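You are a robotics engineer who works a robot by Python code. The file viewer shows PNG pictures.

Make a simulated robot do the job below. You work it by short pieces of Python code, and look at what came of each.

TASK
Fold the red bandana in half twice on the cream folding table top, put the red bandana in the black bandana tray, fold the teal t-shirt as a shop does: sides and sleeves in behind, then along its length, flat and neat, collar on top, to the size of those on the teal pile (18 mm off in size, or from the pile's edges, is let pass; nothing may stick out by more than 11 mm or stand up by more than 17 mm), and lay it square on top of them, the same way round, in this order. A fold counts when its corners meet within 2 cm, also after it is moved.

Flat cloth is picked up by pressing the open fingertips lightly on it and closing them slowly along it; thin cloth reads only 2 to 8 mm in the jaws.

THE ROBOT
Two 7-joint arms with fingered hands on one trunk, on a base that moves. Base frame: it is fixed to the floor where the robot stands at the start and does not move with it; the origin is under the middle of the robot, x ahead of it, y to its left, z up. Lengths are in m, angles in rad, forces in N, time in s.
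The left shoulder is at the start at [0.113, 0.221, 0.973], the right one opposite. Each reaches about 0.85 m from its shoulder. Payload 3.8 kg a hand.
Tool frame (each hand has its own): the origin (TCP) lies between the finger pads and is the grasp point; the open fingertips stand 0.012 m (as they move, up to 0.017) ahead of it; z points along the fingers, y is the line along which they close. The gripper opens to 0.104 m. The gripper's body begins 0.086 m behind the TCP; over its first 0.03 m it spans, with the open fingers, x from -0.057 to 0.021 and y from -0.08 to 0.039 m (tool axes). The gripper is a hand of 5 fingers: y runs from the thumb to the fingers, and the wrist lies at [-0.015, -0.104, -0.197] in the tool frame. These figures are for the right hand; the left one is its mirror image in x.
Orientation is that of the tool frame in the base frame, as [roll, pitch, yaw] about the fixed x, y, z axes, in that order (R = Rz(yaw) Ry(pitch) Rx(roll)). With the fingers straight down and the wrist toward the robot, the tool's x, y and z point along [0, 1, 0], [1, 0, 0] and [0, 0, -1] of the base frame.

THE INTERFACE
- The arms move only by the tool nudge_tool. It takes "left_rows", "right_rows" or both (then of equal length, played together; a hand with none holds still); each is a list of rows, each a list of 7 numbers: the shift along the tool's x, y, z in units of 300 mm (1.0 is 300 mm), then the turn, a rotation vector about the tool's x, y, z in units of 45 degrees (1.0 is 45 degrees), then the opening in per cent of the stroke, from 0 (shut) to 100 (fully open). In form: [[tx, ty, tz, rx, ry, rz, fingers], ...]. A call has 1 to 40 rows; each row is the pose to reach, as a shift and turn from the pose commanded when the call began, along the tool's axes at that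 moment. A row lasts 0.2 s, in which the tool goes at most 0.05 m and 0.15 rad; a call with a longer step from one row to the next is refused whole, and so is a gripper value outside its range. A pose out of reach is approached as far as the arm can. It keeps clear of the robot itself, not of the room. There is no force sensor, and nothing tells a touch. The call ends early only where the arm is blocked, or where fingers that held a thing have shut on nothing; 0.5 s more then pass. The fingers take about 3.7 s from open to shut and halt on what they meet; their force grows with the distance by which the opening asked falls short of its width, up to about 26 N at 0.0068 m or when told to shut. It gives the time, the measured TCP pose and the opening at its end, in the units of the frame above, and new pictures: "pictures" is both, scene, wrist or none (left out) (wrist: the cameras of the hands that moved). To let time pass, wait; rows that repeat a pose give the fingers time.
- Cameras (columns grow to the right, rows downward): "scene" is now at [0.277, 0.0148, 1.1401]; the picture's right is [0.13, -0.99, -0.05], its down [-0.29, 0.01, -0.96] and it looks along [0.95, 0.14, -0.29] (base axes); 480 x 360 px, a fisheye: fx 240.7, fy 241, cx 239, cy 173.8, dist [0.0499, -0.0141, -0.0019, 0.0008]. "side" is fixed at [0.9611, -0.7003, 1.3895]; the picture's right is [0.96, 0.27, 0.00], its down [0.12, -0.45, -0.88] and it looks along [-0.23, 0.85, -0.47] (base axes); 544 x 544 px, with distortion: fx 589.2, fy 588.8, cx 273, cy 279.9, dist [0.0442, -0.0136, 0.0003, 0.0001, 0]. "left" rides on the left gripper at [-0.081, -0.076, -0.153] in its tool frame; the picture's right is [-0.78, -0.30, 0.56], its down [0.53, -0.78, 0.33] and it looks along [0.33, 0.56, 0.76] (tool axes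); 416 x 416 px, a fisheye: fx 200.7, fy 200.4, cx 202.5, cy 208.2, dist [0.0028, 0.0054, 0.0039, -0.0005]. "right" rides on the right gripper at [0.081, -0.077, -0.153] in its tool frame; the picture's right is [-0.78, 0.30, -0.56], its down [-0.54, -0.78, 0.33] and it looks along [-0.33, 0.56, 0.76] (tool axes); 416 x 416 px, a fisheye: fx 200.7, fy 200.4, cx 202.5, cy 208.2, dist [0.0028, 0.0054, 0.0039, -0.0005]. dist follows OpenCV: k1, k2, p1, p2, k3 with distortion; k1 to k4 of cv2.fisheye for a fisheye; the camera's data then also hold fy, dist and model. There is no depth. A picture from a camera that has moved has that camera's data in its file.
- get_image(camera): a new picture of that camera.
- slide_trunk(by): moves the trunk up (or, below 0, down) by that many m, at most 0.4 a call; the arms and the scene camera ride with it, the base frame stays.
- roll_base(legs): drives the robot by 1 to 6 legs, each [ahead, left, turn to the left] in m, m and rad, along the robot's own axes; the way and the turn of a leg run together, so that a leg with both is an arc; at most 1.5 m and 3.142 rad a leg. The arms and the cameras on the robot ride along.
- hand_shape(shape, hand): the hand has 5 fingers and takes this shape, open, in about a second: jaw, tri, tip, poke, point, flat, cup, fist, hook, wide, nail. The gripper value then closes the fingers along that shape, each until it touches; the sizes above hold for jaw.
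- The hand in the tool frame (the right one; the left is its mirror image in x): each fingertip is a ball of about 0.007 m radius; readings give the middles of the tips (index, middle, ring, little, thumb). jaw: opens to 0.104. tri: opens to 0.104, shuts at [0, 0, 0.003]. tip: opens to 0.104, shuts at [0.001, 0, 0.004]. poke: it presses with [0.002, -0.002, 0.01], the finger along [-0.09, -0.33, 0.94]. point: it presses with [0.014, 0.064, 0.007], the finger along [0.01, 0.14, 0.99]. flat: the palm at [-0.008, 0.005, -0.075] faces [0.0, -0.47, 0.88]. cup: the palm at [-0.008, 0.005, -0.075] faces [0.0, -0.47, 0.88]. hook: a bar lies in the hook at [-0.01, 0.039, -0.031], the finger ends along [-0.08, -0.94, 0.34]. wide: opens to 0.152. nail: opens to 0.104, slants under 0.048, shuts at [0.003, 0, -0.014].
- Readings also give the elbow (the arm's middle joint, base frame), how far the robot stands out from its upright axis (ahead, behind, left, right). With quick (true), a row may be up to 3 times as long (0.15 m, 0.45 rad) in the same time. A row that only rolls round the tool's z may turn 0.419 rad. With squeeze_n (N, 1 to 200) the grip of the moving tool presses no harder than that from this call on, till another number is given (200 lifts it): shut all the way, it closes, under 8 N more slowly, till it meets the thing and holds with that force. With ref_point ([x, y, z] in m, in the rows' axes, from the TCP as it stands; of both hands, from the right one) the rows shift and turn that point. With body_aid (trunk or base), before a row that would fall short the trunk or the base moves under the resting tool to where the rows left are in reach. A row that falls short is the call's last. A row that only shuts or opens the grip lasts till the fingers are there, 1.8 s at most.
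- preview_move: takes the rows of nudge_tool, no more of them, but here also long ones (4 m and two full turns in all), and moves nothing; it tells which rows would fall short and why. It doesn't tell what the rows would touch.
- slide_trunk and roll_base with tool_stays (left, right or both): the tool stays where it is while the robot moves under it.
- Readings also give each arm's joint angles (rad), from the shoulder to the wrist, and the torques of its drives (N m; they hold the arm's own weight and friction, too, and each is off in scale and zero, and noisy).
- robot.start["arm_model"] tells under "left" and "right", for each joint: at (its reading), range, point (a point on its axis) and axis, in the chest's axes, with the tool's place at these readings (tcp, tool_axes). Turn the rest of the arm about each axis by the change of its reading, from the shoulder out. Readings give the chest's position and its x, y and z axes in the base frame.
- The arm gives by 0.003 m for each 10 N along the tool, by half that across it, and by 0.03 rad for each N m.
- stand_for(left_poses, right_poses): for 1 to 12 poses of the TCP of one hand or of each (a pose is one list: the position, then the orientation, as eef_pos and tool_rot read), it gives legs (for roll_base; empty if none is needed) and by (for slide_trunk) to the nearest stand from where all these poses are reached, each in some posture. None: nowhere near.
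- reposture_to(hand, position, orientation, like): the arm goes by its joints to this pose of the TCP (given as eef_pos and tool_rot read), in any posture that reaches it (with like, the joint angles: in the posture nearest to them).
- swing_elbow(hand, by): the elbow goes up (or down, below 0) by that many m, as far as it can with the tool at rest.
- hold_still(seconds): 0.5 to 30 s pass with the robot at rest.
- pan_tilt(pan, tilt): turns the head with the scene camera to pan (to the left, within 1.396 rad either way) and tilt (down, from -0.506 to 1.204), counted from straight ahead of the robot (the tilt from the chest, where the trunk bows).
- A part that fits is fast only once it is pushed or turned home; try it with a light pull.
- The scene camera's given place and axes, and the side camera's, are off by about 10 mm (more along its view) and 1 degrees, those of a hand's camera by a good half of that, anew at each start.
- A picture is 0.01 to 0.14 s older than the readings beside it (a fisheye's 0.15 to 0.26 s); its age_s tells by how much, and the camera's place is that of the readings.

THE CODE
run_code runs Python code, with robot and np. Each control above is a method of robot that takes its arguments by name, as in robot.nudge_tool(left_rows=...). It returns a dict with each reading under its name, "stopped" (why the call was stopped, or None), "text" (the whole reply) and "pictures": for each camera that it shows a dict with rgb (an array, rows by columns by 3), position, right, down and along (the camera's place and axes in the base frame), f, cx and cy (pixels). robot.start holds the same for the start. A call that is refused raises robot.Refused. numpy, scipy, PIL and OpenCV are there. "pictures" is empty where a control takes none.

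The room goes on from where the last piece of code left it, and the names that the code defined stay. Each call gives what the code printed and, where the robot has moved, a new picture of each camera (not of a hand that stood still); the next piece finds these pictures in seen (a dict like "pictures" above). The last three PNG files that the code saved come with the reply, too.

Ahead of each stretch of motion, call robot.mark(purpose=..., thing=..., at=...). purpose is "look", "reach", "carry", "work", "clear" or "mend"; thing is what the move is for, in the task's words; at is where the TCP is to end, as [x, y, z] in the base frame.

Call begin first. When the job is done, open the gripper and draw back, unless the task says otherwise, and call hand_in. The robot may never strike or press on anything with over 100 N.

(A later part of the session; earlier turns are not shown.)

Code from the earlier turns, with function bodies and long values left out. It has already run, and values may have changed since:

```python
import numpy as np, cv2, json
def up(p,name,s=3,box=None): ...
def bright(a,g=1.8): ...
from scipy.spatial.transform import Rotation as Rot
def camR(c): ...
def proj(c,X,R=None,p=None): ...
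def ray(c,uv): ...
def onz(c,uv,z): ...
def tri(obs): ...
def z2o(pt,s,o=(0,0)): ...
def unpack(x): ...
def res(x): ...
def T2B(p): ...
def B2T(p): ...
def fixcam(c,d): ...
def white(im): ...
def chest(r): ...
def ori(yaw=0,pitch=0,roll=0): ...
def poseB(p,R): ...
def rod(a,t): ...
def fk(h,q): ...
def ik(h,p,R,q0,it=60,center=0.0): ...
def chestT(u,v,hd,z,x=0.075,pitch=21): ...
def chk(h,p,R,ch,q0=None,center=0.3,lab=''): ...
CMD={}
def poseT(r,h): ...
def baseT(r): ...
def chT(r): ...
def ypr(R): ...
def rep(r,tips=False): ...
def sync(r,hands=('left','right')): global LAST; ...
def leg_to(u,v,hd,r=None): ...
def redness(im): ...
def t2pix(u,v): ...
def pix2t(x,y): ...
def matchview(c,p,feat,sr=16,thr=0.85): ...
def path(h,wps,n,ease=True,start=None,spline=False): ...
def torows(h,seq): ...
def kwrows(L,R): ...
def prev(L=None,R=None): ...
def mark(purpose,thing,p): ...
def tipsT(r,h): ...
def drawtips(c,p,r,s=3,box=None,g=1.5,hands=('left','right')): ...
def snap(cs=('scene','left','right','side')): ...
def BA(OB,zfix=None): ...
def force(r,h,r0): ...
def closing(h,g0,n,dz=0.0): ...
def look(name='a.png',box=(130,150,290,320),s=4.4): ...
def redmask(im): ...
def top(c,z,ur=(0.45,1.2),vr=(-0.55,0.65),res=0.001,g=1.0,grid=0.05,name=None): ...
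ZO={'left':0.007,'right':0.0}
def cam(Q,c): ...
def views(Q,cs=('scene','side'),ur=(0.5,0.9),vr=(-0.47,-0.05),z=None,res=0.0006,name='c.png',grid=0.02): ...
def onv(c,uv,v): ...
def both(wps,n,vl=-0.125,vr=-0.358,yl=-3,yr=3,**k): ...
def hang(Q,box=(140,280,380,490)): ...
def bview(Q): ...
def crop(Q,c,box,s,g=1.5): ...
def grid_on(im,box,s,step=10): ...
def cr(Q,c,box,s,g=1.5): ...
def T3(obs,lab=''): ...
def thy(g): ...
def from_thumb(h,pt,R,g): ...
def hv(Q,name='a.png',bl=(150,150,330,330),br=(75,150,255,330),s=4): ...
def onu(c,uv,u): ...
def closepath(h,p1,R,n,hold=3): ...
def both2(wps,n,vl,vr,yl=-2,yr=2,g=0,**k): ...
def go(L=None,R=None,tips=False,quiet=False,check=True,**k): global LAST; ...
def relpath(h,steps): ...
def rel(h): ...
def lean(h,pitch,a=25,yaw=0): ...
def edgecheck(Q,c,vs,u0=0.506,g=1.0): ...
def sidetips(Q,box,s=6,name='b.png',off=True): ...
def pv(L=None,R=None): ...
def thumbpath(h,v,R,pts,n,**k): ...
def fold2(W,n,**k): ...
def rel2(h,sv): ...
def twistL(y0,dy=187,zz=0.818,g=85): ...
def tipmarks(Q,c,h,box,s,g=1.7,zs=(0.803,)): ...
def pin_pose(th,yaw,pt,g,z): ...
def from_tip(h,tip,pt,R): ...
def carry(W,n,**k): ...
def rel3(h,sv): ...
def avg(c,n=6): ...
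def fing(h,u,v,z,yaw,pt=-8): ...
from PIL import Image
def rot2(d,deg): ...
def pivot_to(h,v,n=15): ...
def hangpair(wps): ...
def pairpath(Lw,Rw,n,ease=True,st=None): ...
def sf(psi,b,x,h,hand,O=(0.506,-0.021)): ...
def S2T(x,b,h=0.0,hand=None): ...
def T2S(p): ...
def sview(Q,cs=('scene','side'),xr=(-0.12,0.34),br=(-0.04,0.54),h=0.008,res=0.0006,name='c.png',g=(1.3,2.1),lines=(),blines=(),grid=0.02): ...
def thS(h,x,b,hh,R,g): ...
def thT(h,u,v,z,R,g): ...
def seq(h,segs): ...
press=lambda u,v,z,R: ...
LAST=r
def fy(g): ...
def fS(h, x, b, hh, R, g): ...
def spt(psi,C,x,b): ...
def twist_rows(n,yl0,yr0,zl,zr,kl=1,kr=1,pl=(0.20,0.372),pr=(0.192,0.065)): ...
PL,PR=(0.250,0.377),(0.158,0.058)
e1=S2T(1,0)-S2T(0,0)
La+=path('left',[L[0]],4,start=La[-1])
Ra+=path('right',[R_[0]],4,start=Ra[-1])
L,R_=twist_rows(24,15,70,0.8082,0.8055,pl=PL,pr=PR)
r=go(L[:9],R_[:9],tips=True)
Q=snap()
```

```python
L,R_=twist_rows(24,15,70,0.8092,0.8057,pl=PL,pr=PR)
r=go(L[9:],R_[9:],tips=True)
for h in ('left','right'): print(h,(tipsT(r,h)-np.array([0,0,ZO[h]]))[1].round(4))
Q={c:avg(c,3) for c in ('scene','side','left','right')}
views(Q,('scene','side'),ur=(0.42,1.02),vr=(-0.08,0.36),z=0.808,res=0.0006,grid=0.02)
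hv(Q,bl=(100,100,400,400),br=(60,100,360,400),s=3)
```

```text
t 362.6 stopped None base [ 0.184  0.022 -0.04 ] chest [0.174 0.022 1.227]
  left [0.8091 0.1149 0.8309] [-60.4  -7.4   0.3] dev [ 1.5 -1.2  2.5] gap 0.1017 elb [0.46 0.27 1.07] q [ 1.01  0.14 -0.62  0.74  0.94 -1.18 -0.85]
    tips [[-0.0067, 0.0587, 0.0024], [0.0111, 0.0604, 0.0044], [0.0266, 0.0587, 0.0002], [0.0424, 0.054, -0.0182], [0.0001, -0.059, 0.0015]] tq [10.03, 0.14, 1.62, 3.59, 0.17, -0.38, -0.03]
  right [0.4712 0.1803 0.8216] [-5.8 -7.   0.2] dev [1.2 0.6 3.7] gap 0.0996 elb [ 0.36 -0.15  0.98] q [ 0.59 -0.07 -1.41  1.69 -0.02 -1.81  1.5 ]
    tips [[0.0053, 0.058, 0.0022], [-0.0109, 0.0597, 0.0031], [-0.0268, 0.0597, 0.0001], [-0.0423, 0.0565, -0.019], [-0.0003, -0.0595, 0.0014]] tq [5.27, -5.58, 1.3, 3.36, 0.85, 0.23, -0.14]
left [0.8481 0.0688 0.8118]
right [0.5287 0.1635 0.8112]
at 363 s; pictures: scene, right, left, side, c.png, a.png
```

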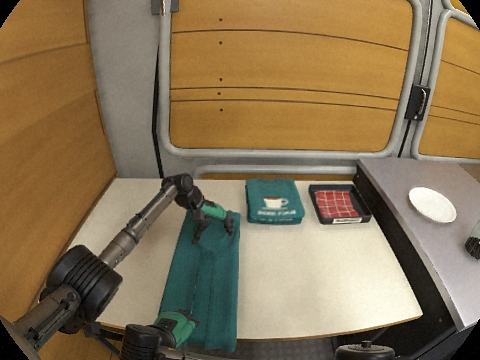

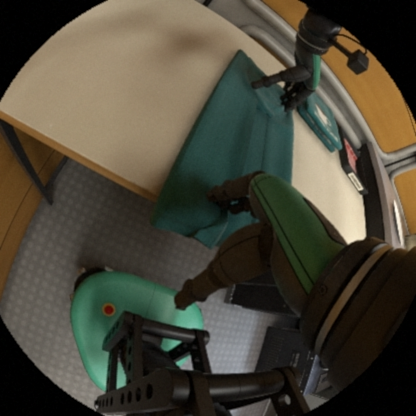

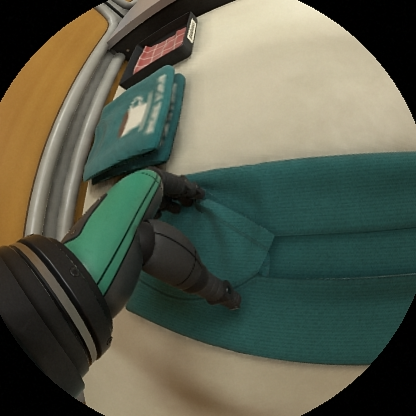

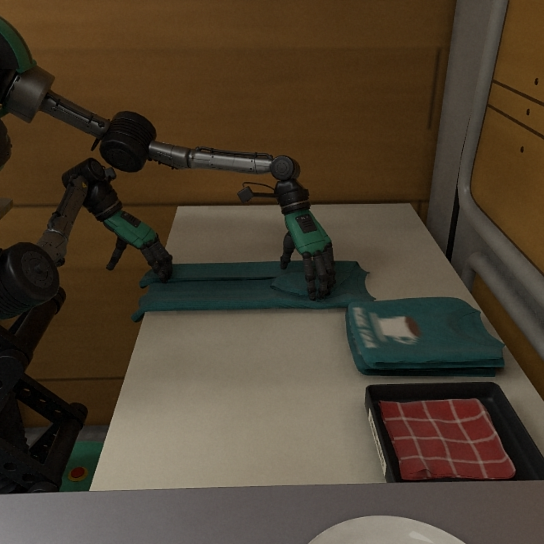

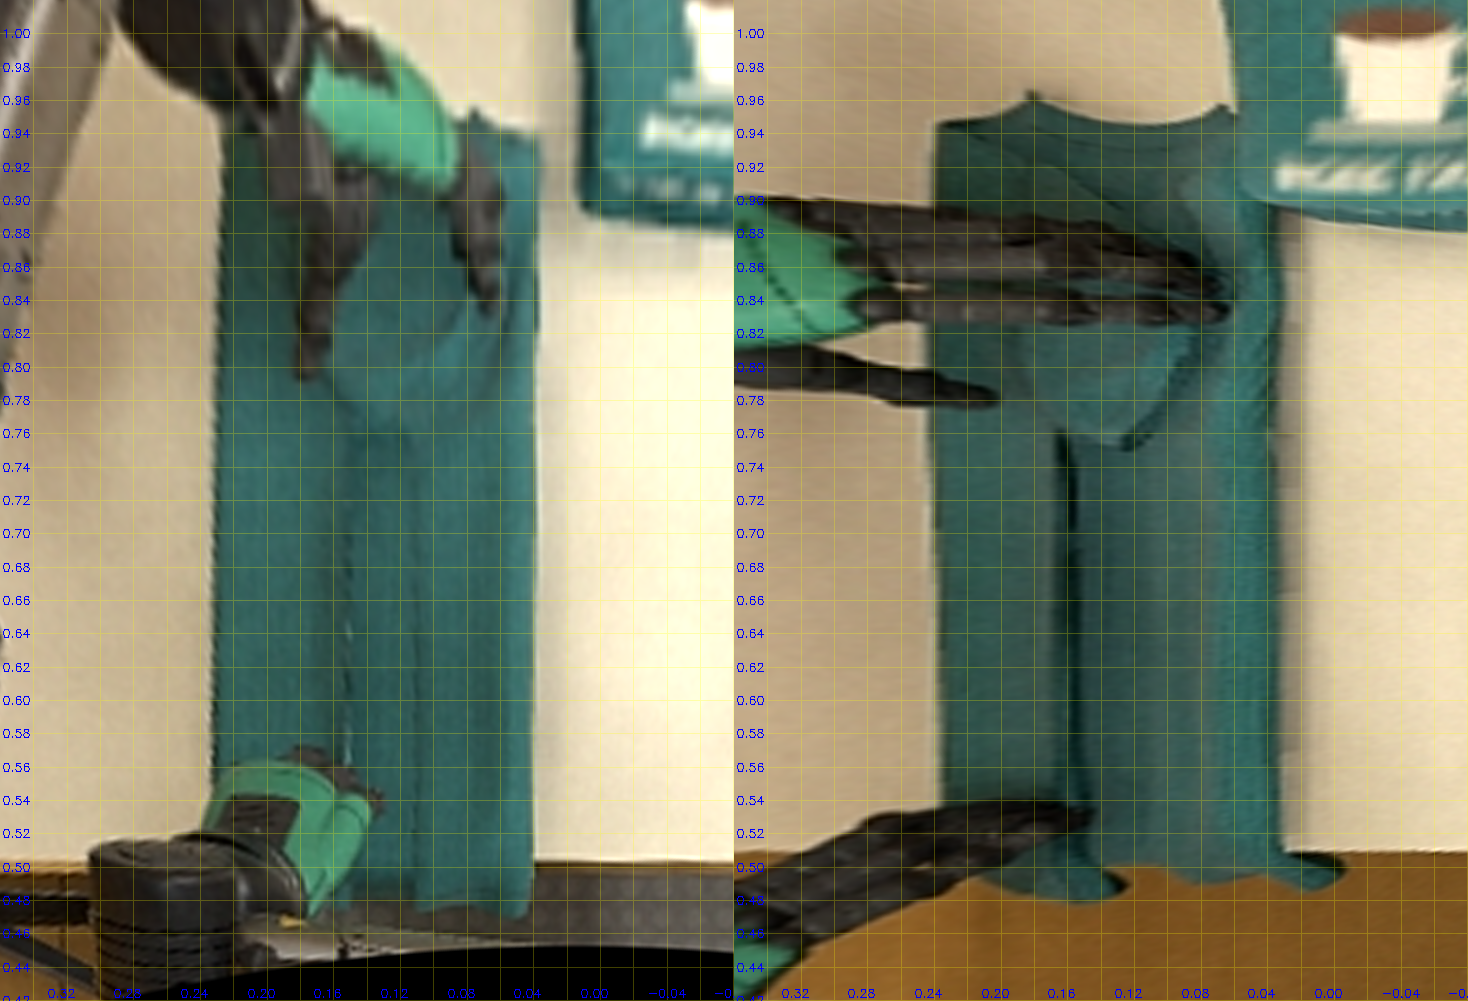

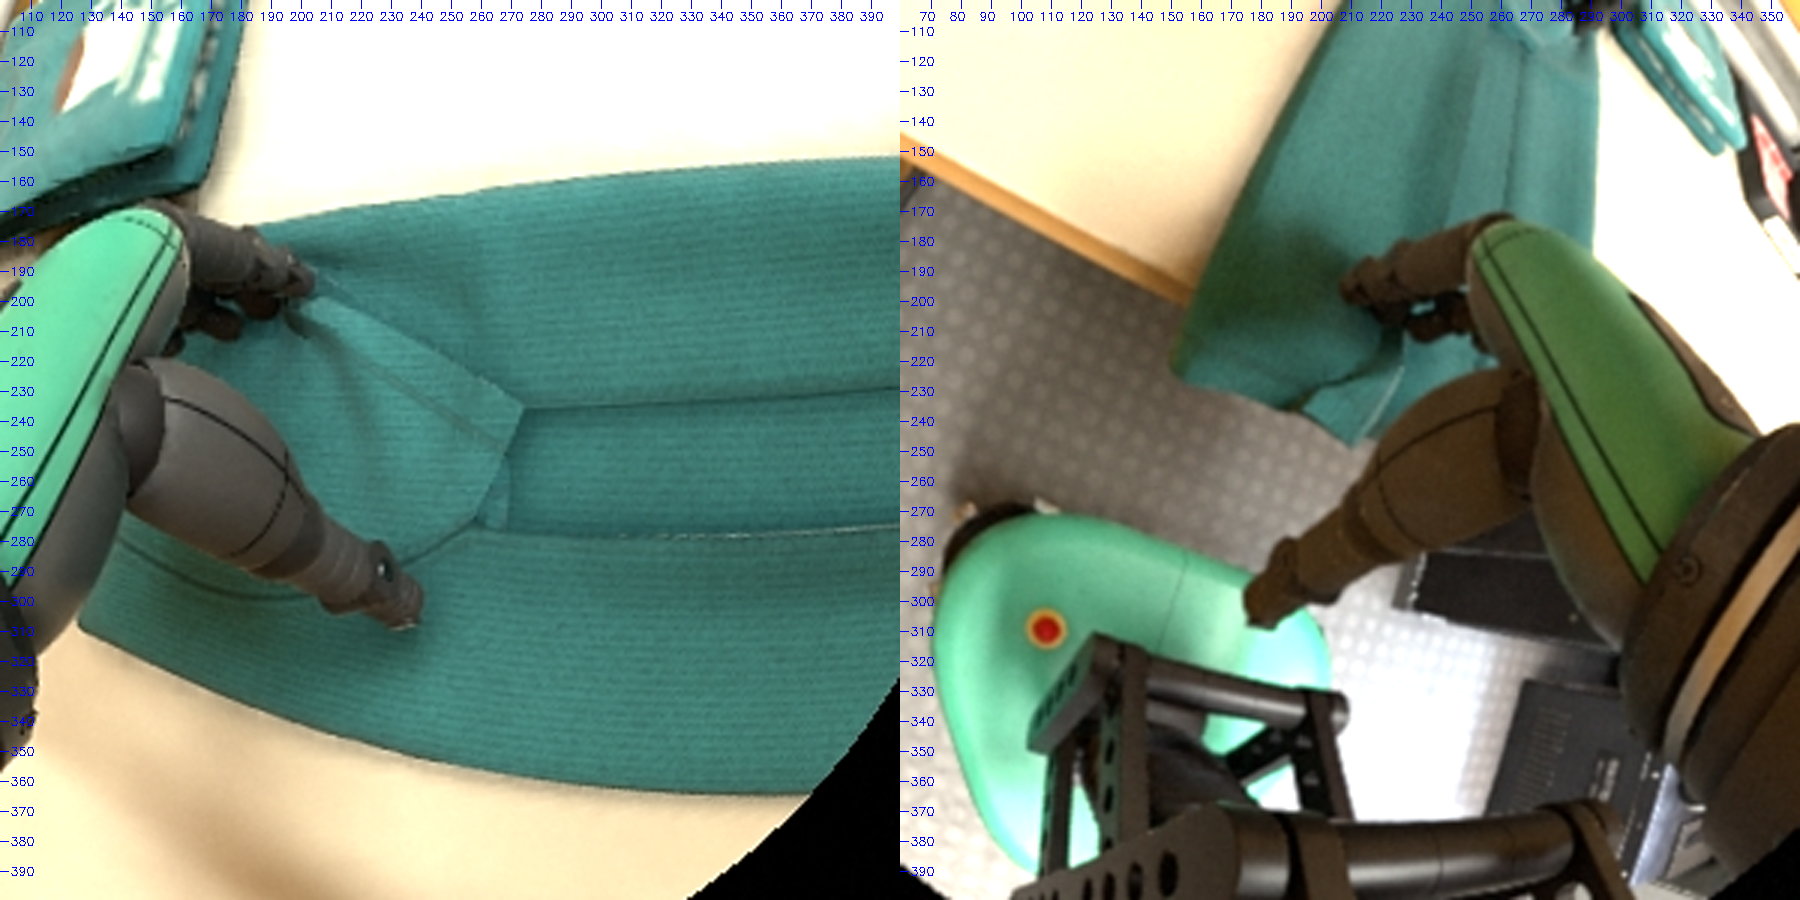

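```python
HL,HR=lean('left',66,22),lean('right',66,22)
vL,vR=0.198,0.070
pL,pR=CMD['left'][0],CMD['right'][0]
L=path('left',[(pL+[0,0,0.03],CMD['left'][1],100),((0.72,0.20,0.90),lean('left',10,10,-30),92),((0.63,0.205,0.90),lean('left',35,22),84)],15)
R_=path('right',[(pR+[0,0,0.03],CMD['right'][1],100),((0.53,0.10,0.89),lean('right',12,12),92),((0.625,0.045,0.893),lean('right',35,22),84)],15)
mark('reach','teal t-shirt',from_thumb('left',(0.46,vL,0.737),HL,84))
r=go(L,R_,quiet=True)
r=robot.roll_base(legs=[leg_to(0.04,0.04,0)]); sync(r); rep(r)
ch=chT(LAST)
chk('left',from_thumb('left',(0.46,vL,0.737),HL,84),HL,ch,LAST['left_joint angles'])
chk('right',from_thumb('right',(0.46,vR,0.737),HR,84),HR,ch,LAST['right_joint angles'])
Q={c:avg(c,3) for c in ('scene','side','left','right')}
views(Q,('scene','side'),ur=(0.42,1.02),vr=(-0.08,0.36),z=0.806,res=0.0006,grid=0.02)
Image.fromarray(cr(Q,'side',(110,240,400,340),6.5,2.1)).save('a.png')
```

```text
t 368.4 stopped None base [0.039 0.044 0.017] chest [0.031 0.041 1.227]
  left [0.4864 0.2245 0.8996] [  0.2  34.8 -21.9] dev [0. 0. 0.] gap 0.0895 elb [-0.03  0.36  0.97] q [-0.4   0.35  0.03  2.2   0.62 -0.43  0.02]
  right [0.4811 0.0646 0.8926] [ 0.  35.  22.1] dev [0. 0. 0.] gap 0.089 elb [ 0.23 -0.34  1.04] q [ 0.8   0.68 -1.57  2.07 -0.6  -1.12  1.91]
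 l [0.48 0.2  0.79] err 0.000 q [-0.15  0.55 -0.56  1.47  0.62  0.84 -0.05] marg 0.95 j2 elb [0.04 0.4  0.97]
 r [0.48 0.07 0.79] err 0.000 q [ 0.48  0.38 -1.56  1.3  -1.65 -1.24  2.5 ] marg 0.50 j7 elb [ 0.18 -0.26  0.97]
at 368 s; pictures: scene, right, left, side, c.png, a.png
```

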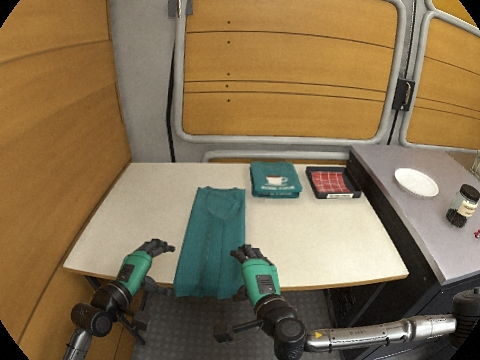

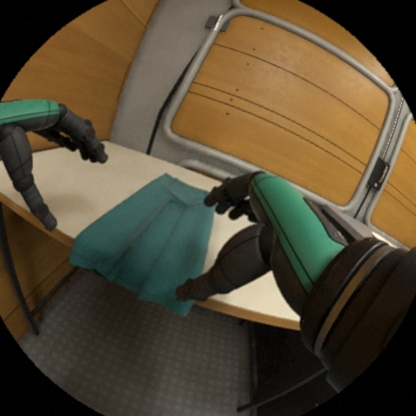

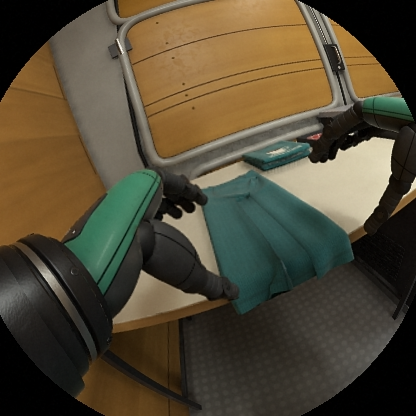

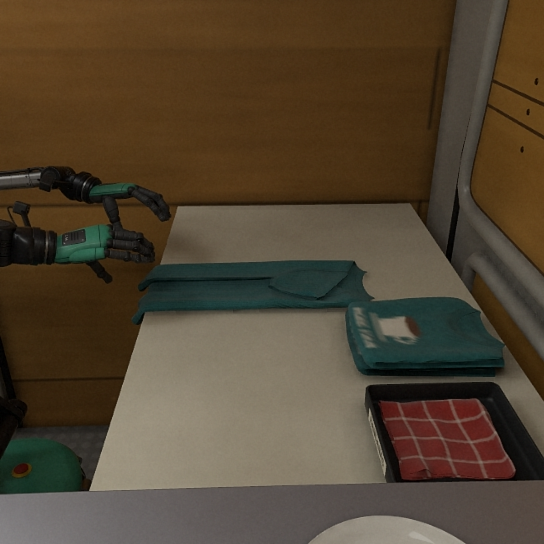

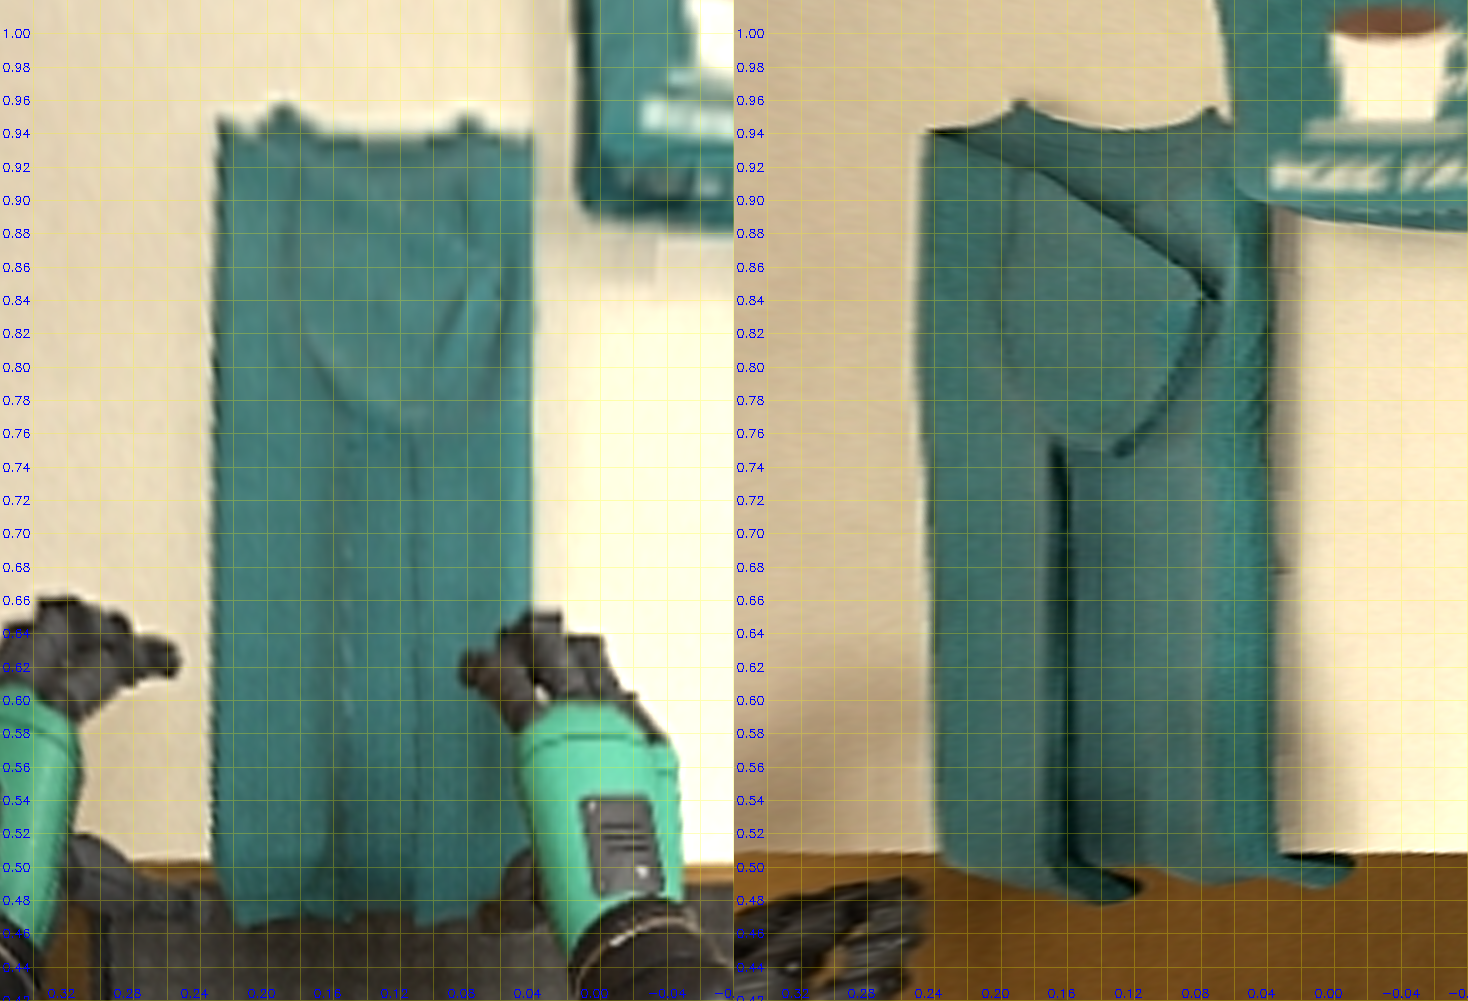

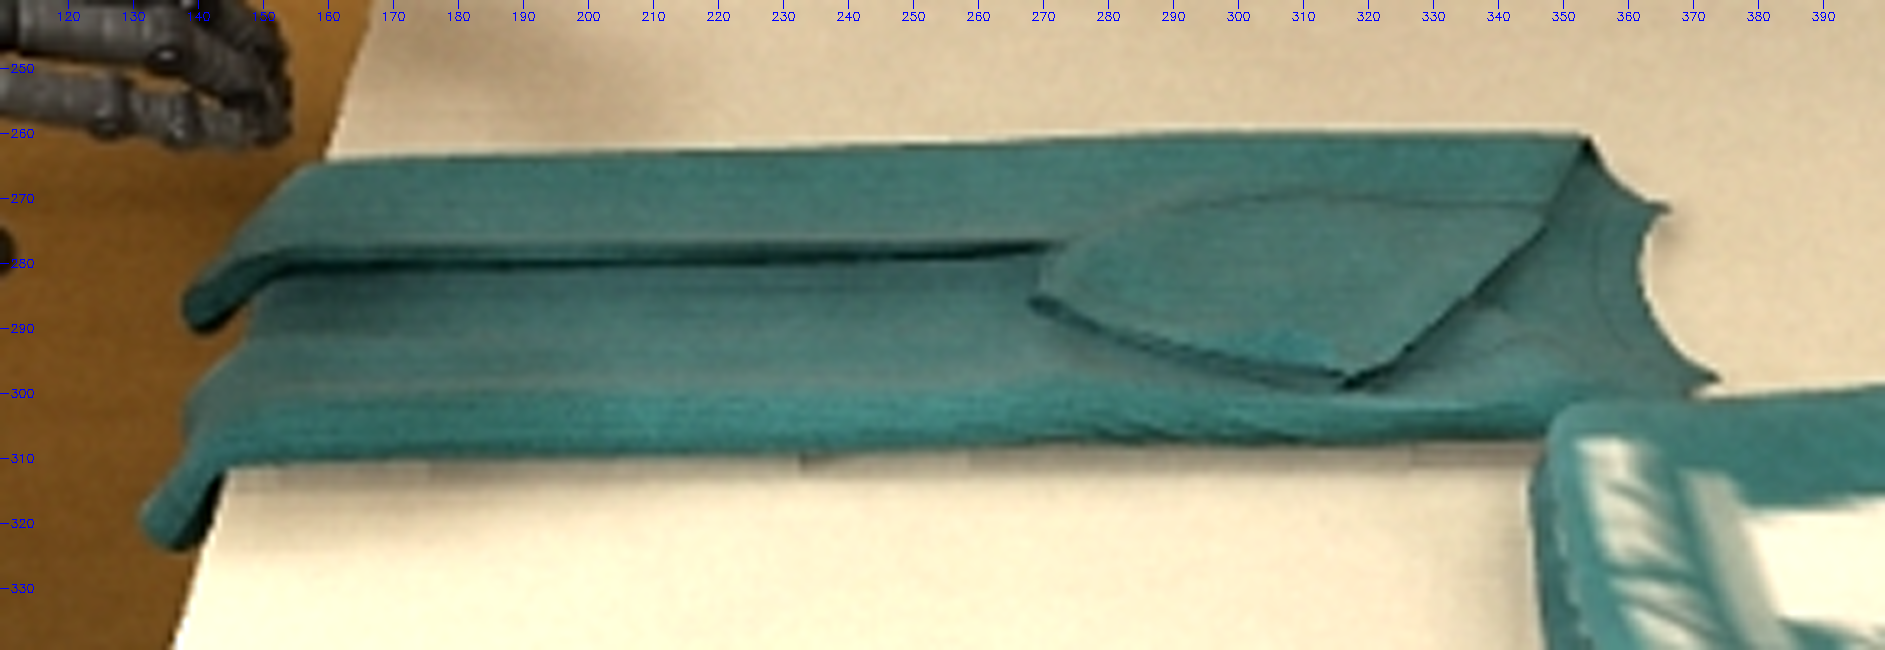

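```python
def scoop(h,v,R,pre,n1=10,n2=14,du=0.0):
    a=path(h,pre+[thT(h,0.462,v,0.737,R,86)],n1,ease=False)
    b=path(h,[thT(h,u+du,v,z,R,g) for u,z,g in [(0.482,0.732,86),(0.502,0.738,82),(0.5005,0.752,72),(0.498,0.765,60),(0.492,0.776,50),(0.488,0.785,42)]],n2,ease=False,start=a[-1])
    return a+b
L=scoop('left',vL,HL,[thT('left',0.438,0.212,0.80,lean('left',50,22),86)],du=0.002)
R_=scoop('right',vR,HR,[thT('right',0.438,0.068,0.80,lean('right',50,22),86)])
r=go(L,R_,tips=True)
for h in ('left','right'): print(h,(tipsT(r,h)-np.array([0,0,ZO[h]])).round(4))
Q=snap()
hv(Q,bl=(140,130,340,330),br=(70,130,270,330),s=4.5)
sidetips(Q,(70,230,200,350),7)
```

```text
t 373.7 stopped None base [0.04  0.044 0.017] chest [0.031 0.041 1.228]
  left [0.4999 0.1993 0.8205] [ -0.   66.2 -21.9] dev [0.3 0.1 0.1] gap 0.0442 elb [0.03 0.39 0.96] q [-0.18  0.51 -0.45  1.55  0.52  0.72  0.01]
    tips [[-0.0064, 0.0261, 0.0041], [0.0107, 0.0291, 0.0041], [0.0284, 0.0264, 0.0001], [0.0432, 0.0273, -0.0122], [-0.0002, -0.0286, 0.0037]] tq [3.68, 3.23, 2.43, 4.98, -0.12, 1.15, 0.05]
  right [0.4972 0.0685 0.8135] [-0.2 65.7 22.3] dev [-0.4 -0.3  0.1] gap 0.046 elb [ 0.22 -0.27  0.99] q [ 0.64  0.42 -1.72  1.4  -1.46 -1.29  2.45]
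    tips [[0.0061, 0.03, 0.0043], [-0.0113, 0.0286, 0.0036], [-0.0266, 0.0282, 0.0002], [-0.0419, 0.0297, -0.0125], [-0.0004, -0.0309, 0.0029]] tq [10.76, -1.07, 4.15, 3.85, -0.6, -0.68, -0.02]
left [[0.5117 0.1918 0.8368]
 [0.5188 0.2076 0.837 ]
 [0.5203 0.2256 0.8333]
 [0.5153 0.2439 0.8365]
 [0.4914 0.1977 0.786 ]]
right [[0.5111 0.0758 0.8402]
 [0.5159 0.0594 0.8364]
 [0.5181 0.0439 0.835 ]
 [0.5132 0.025  0.8388]
 [0.487  0.0693 0.7842]]
at 374 s; pictures: scene, right, left, side, a.png, b.png
```

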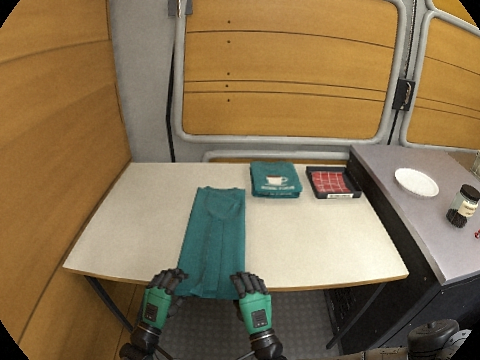

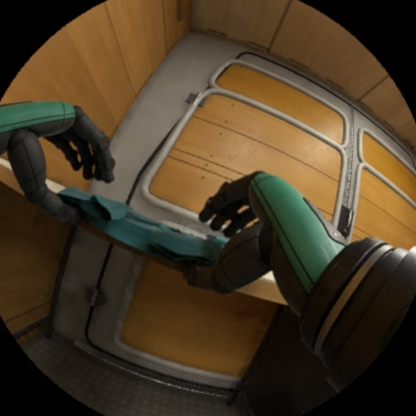

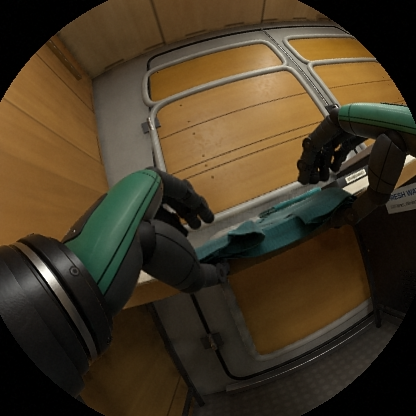

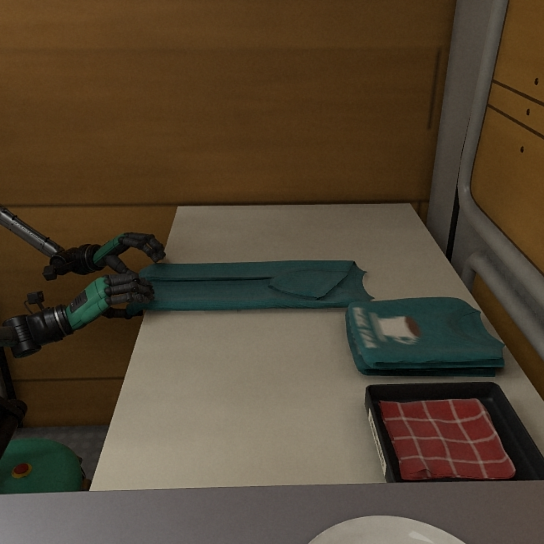

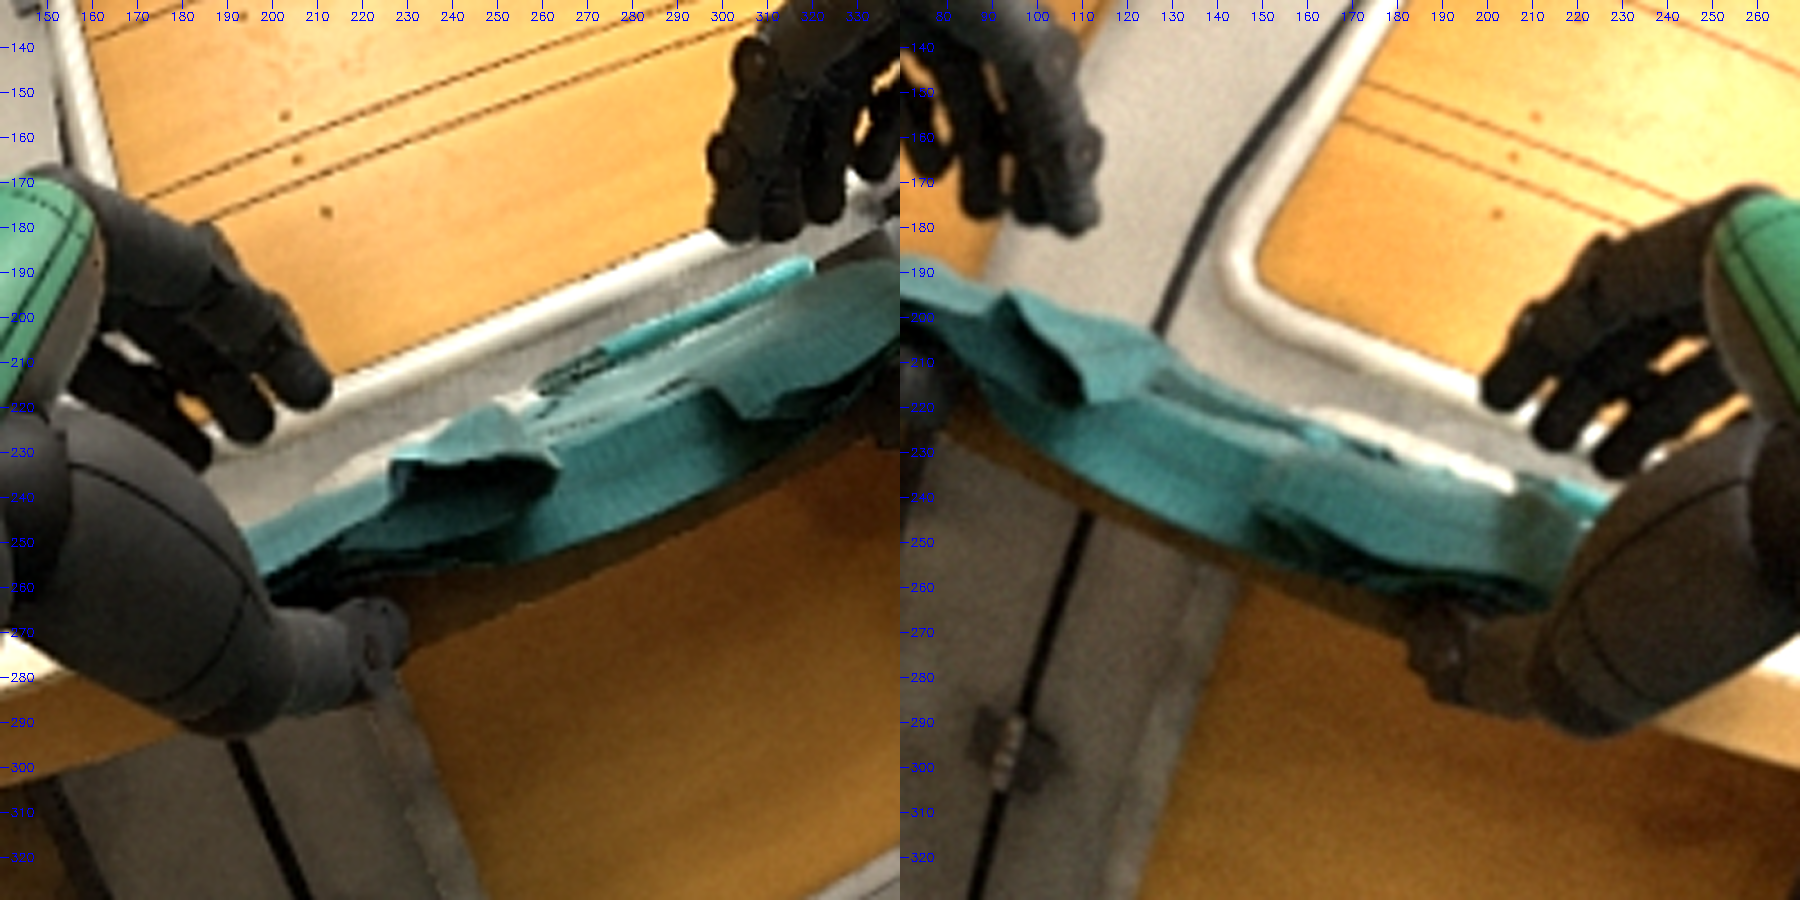

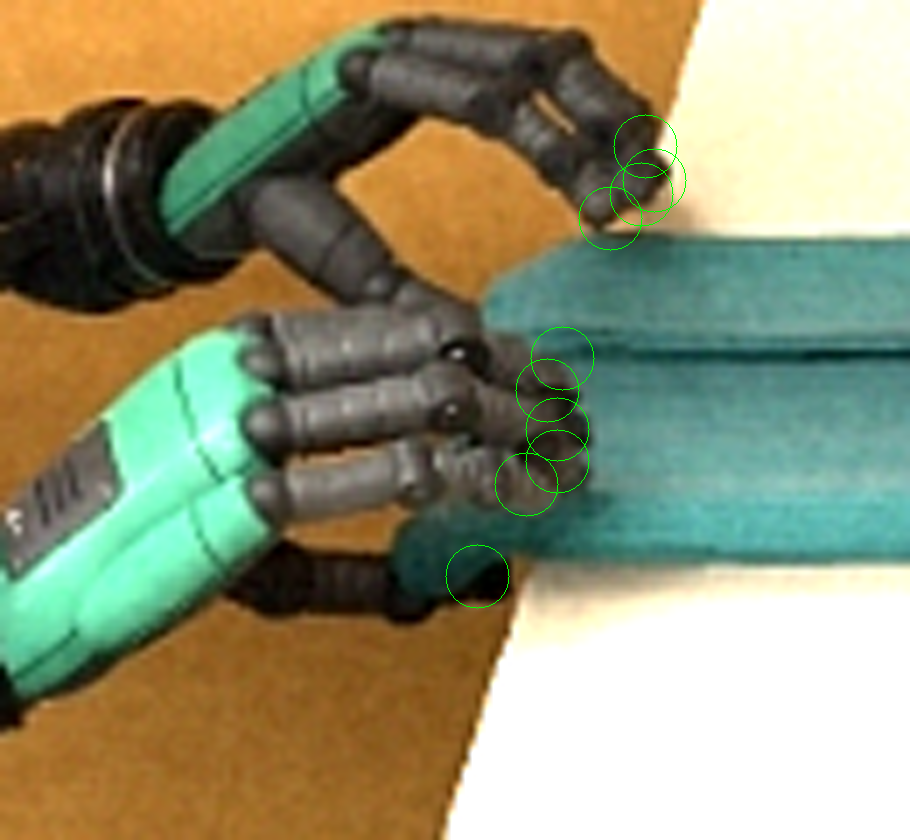

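```python
L=closepath('left',from_thumb('left',(0.488,vL,0.798),HL,0),HL,9)
R_=closepath('right',from_thumb('right',(0.486,vR,0.798),HR,0),HR,9)
r=go(L,R_,tips=True,squeeze_n=11)
for h in ('left','right'): print(h,(tipsT(r,h)-np.array([0,0,ZO[h]])).round(4))
Q={c:avg(c,3) for c in ('scene','side','left','right')}
hv(Q,bl=(150,130,380,330),br=(30,130,260,330),s=4)
views(Q,('scene','side'),ur=(0.42,1.02),vr=(-0.08,0.36),z=0.806,res=0.0006,grid=0.02)
```

```text
t 376.9 stopped None base [0.04  0.044 0.017] chest [0.03  0.041 1.228]
  left [0.488  0.1989 0.8143] [  0.1  66.3 -21.9] dev [-0.7 -0.2  0.9] gap 0.0 elb [0.03 0.39 0.97] q [-0.2   0.51 -0.45  1.55  0.52  0.74  0.  ]
    tips [[-0.0058, 0.0065, 0.0054], [0.0108, 0.0035, 0.0052], [0.0283, 0.0007, 0.0005], [0.0433, 0.0002, -0.0113], [-0.0003, -0.0129, 0.0045]] tq [2.95, 3.61, 2.38, 4.79, 0.0, 0.92, 0.0]
  right [0.4858 0.0686 0.8071] [-0.2 66.  22.3] dev [-0.9 -0.3  0.7] gap 0.0 elb [ 0.21 -0.27  0.99] q [ 0.62  0.41 -1.72  1.39 -1.48 -1.31  2.45]
    tips [[0.0083, 0.005, 0.005], [-0.0108, 0.0045, 0.0046], [-0.027, -0.001, 0.0003], [-0.042, 0.0014, -0.0118], [0.0001, -0.0119, 0.0042]] tq [10.45, 0.41, 4.47, 3.66, -0.35, -0.56, -0.07]
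left [[0.4932 0.1915 0.8121]
 [0.4975 0.207  0.8069]
 [0.4983 0.225  0.8035]
 [0.4932 0.2433 0.8052]
 [0.4865 0.197  0.7939]]
right [[0.4892 0.0781 0.8111]
 [0.4952 0.0603 0.8078]
 [0.4949 0.0437 0.8019]
 [0.4908 0.0252 0.8063]
 [0.4845 0.0703 0.7947]]
at 377 s; pictures: scene, right, left, side, a.png, c.png
```

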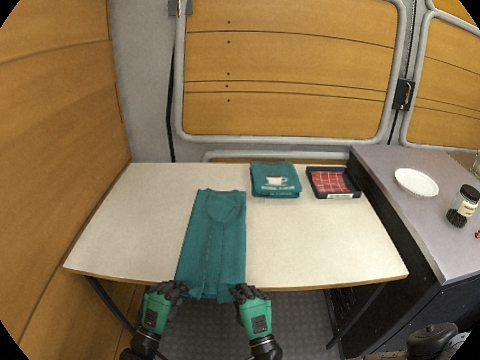

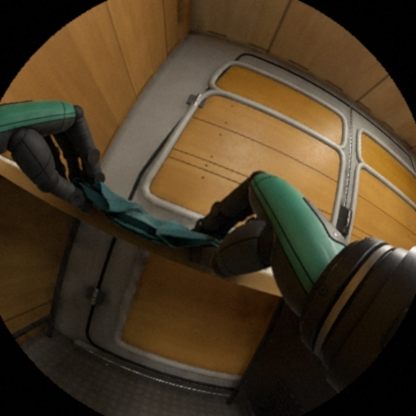

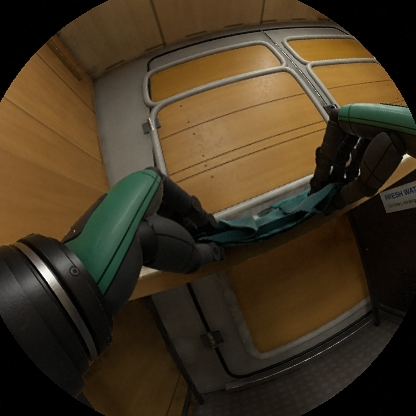

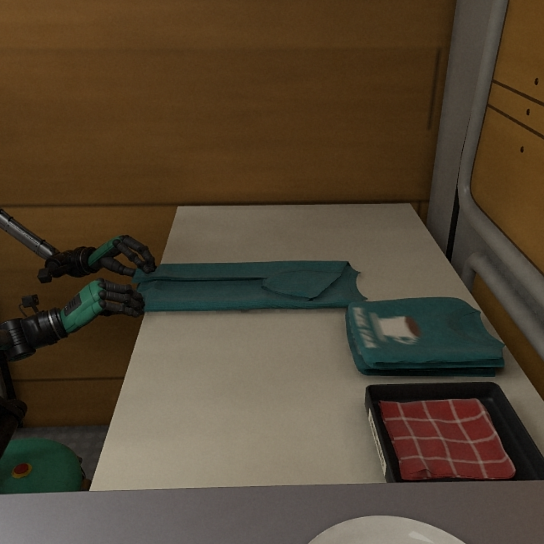

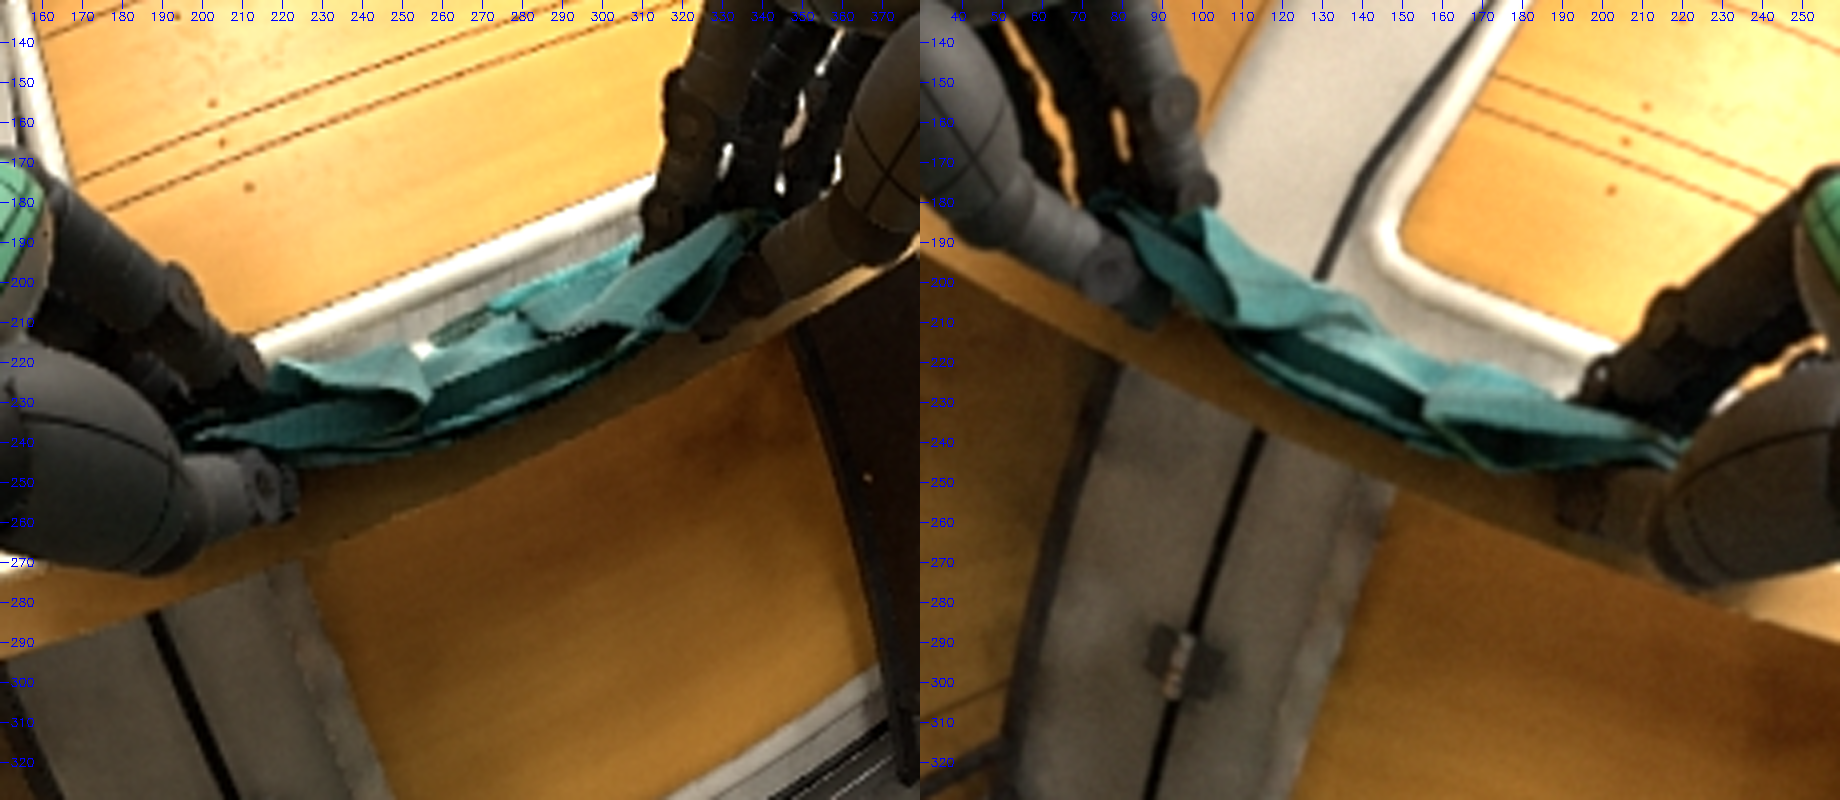

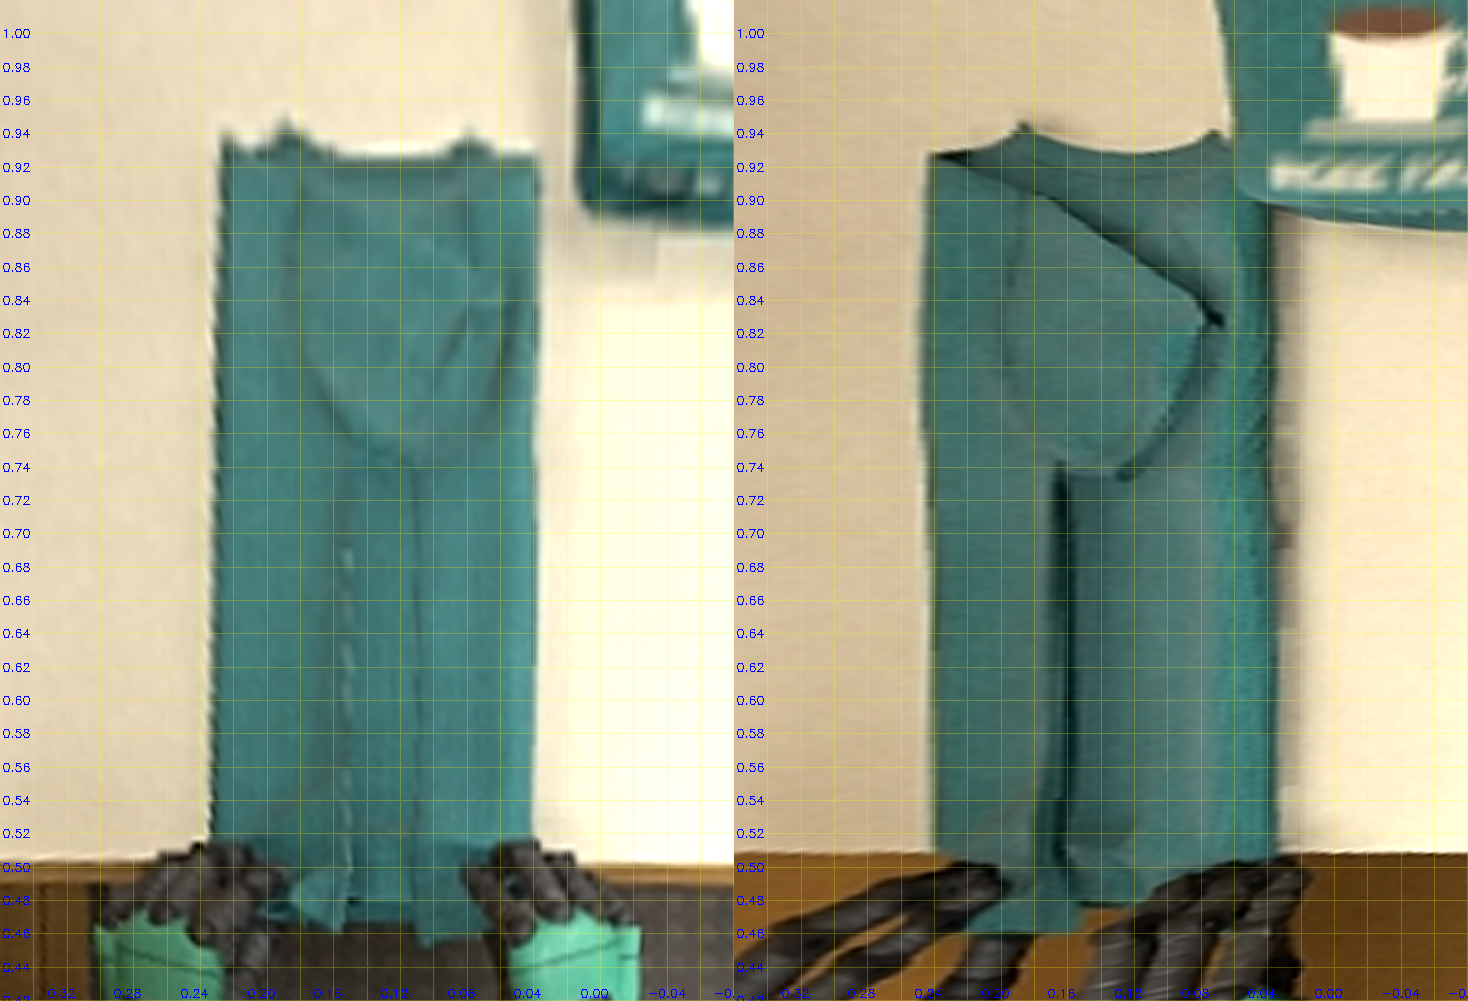

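```python
def pp(u,h,pt,dv=0.0,g=0,a=22):
    return ((u,vL+dv,0.80+h+0.007),lean('left',pt,a),g),((u,vR+dv,0.80+h),lean('right',pt,a),g)
W=[pp(0.497,0.035,56),pp(0.53,0.085,38),pp(0.575,0.118,18)]
L,R_=pairpath([w[0] for w in W],[w[1] for w in W],12)
ch=chT(LAST)
ql=chk('left',L[-1][0],L[-1][1],ch,LAST['left_joint angles']); qr=chk('right',R_[-1][0],R_[-1][1],ch,LAST['right_joint angles'])
for hd in (0,5):
  ch2=chestT(0.29,0.04,hd,1.228,x=-0.01,pitch=4)
  for u,pt in ((0.89,-15),(0.89,-25),(0.93,-10)):
    a,b=pp(u,0.04,pt); chk('left',a[0],a[1],ch2,ql,lab=str((hd,pt))); chk('right',b[0],b[1],ch2,qr)
mark('work','teal t-shirt',(0.89,vL,0.845))
r=go(L,R_)
Q=snap()
```

```text
l [0.58 0.2  0.92] err 0.000 q [ 0.14  0.36 -0.13  1.99  0.48 -0.97  0.34] marg 0.52 j4 elb [0.12 0.36 0.95]
 r [0.58 0.07 0.92] err 0.000 q [ 1.03  0.59 -1.41  1.84  0.12 -0.96  1.63] marg 0.67 j4 elb [ 0.29 -0.32  1.08]
(0, -15) l [0.89 0.2  0.85] err 0.000 q [ 0.74  0.36 -0.45  1.19  0.76 -1.24  0.41] marg 0.76 j2 elb [0.51 0.35 1.02]
 r [0.89 0.07 0.84] err 0.000 q [ 1.22  0.24 -1.44  1.    1.13 -0.87  0.98] marg 0.64 j2 elb [ 0.59 -0.22  1.11]
(0, -25) l [0.89 0.2  0.85] err 0.000 q [ 0.89  0.31 -0.5   0.96  0.81 -1.35  0.38] marg 0.66 j6 elb [0.54 0.34 1.05]
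 r [0.89 0.07 0.84] err 0.000 q [ 1.26  0.1  -1.42  0.71  1.37 -0.99  0.77] marg 0.50 j2 elb [ 0.59 -0.18  1.12]
(0, -10) l [0.93 0.2  0.85] err 0.000 q [ 0.82  0.3  -0.45  1.02  0.74 -1.11  0.31] marg 0.70 j2 elb [0.53 0.34 1.04]
 r [0.93 0.07 0.84] err 0.000 q [ 1.24  0.14 -1.44  0.79  1.16 -0.77  0.87] marg 0.54 j2 elb [ 0.59 -0.19  1.12]
(5, -15) l [0.89 0.2  0.85] err 0.000 q [ 0.84  0.27 -0.54  1.06  0.77 -1.2   0.37] marg 0.67 j2 elb [0.51 0.34 1.04]
 r [0.89 0.07 0.84] err 0.000 q [ 1.2   0.39 -1.42  1.14  1.09 -0.88  1.07] marg 0.79 j2 elb [ 0.6  -0.24  1.11]
(5, -25) l [0.89 0.2  0.85] err 0.000 q [ 1.    0.18 -0.56  0.78  0.82 -1.31  0.32] marg 0.58 j2 elb [0.54 0.32 1.07]
 r [0.89 0.07 0.84] err 0.000 q [ 1.25  0.28 -1.41  0.9   1.33 -0.99  0.88] marg 0.68 j2 elb [ 0.61 -0.21  1.12]
(5, -10) l [0.93 0.2  0.85] err 0.000 q [ 0.93  0.2  -0.53  0.86  0.77 -1.07  0.26] marg 0.60 j2 elb [0.53 0.33 1.06]
 r [0.93 0.07 0.84] err 0.000 q [ 1.22  0.31 -1.43  0.97  1.09 -0.78  0.99] marg 0.71 j2 elb [ 0.61 -0.22  1.11]
t 380.0 stopped None base [0.04  0.044 0.017] chest [0.031 0.041 1.227]
  left [0.5743 0.1977 0.9255] [  0.   18.1 -21.8] dev [-0.7 -0.3  0.5] gap 0.0 elb [0.12 0.32 0.94] q [ 0.12  0.22 -0.05  2.    0.45 -1.02  0.21]
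  right [0.5744 0.0702 0.9181] [-0.1 17.9 22.1] dev [-0.6  0.2  0.1] gap 0.0 elb [ 0.29 -0.32  1.09] q [ 1.06  0.59 -1.43  1.85  0.13 -0.96  1.65]
at 380 s; pictures: scene, right, left, side
```

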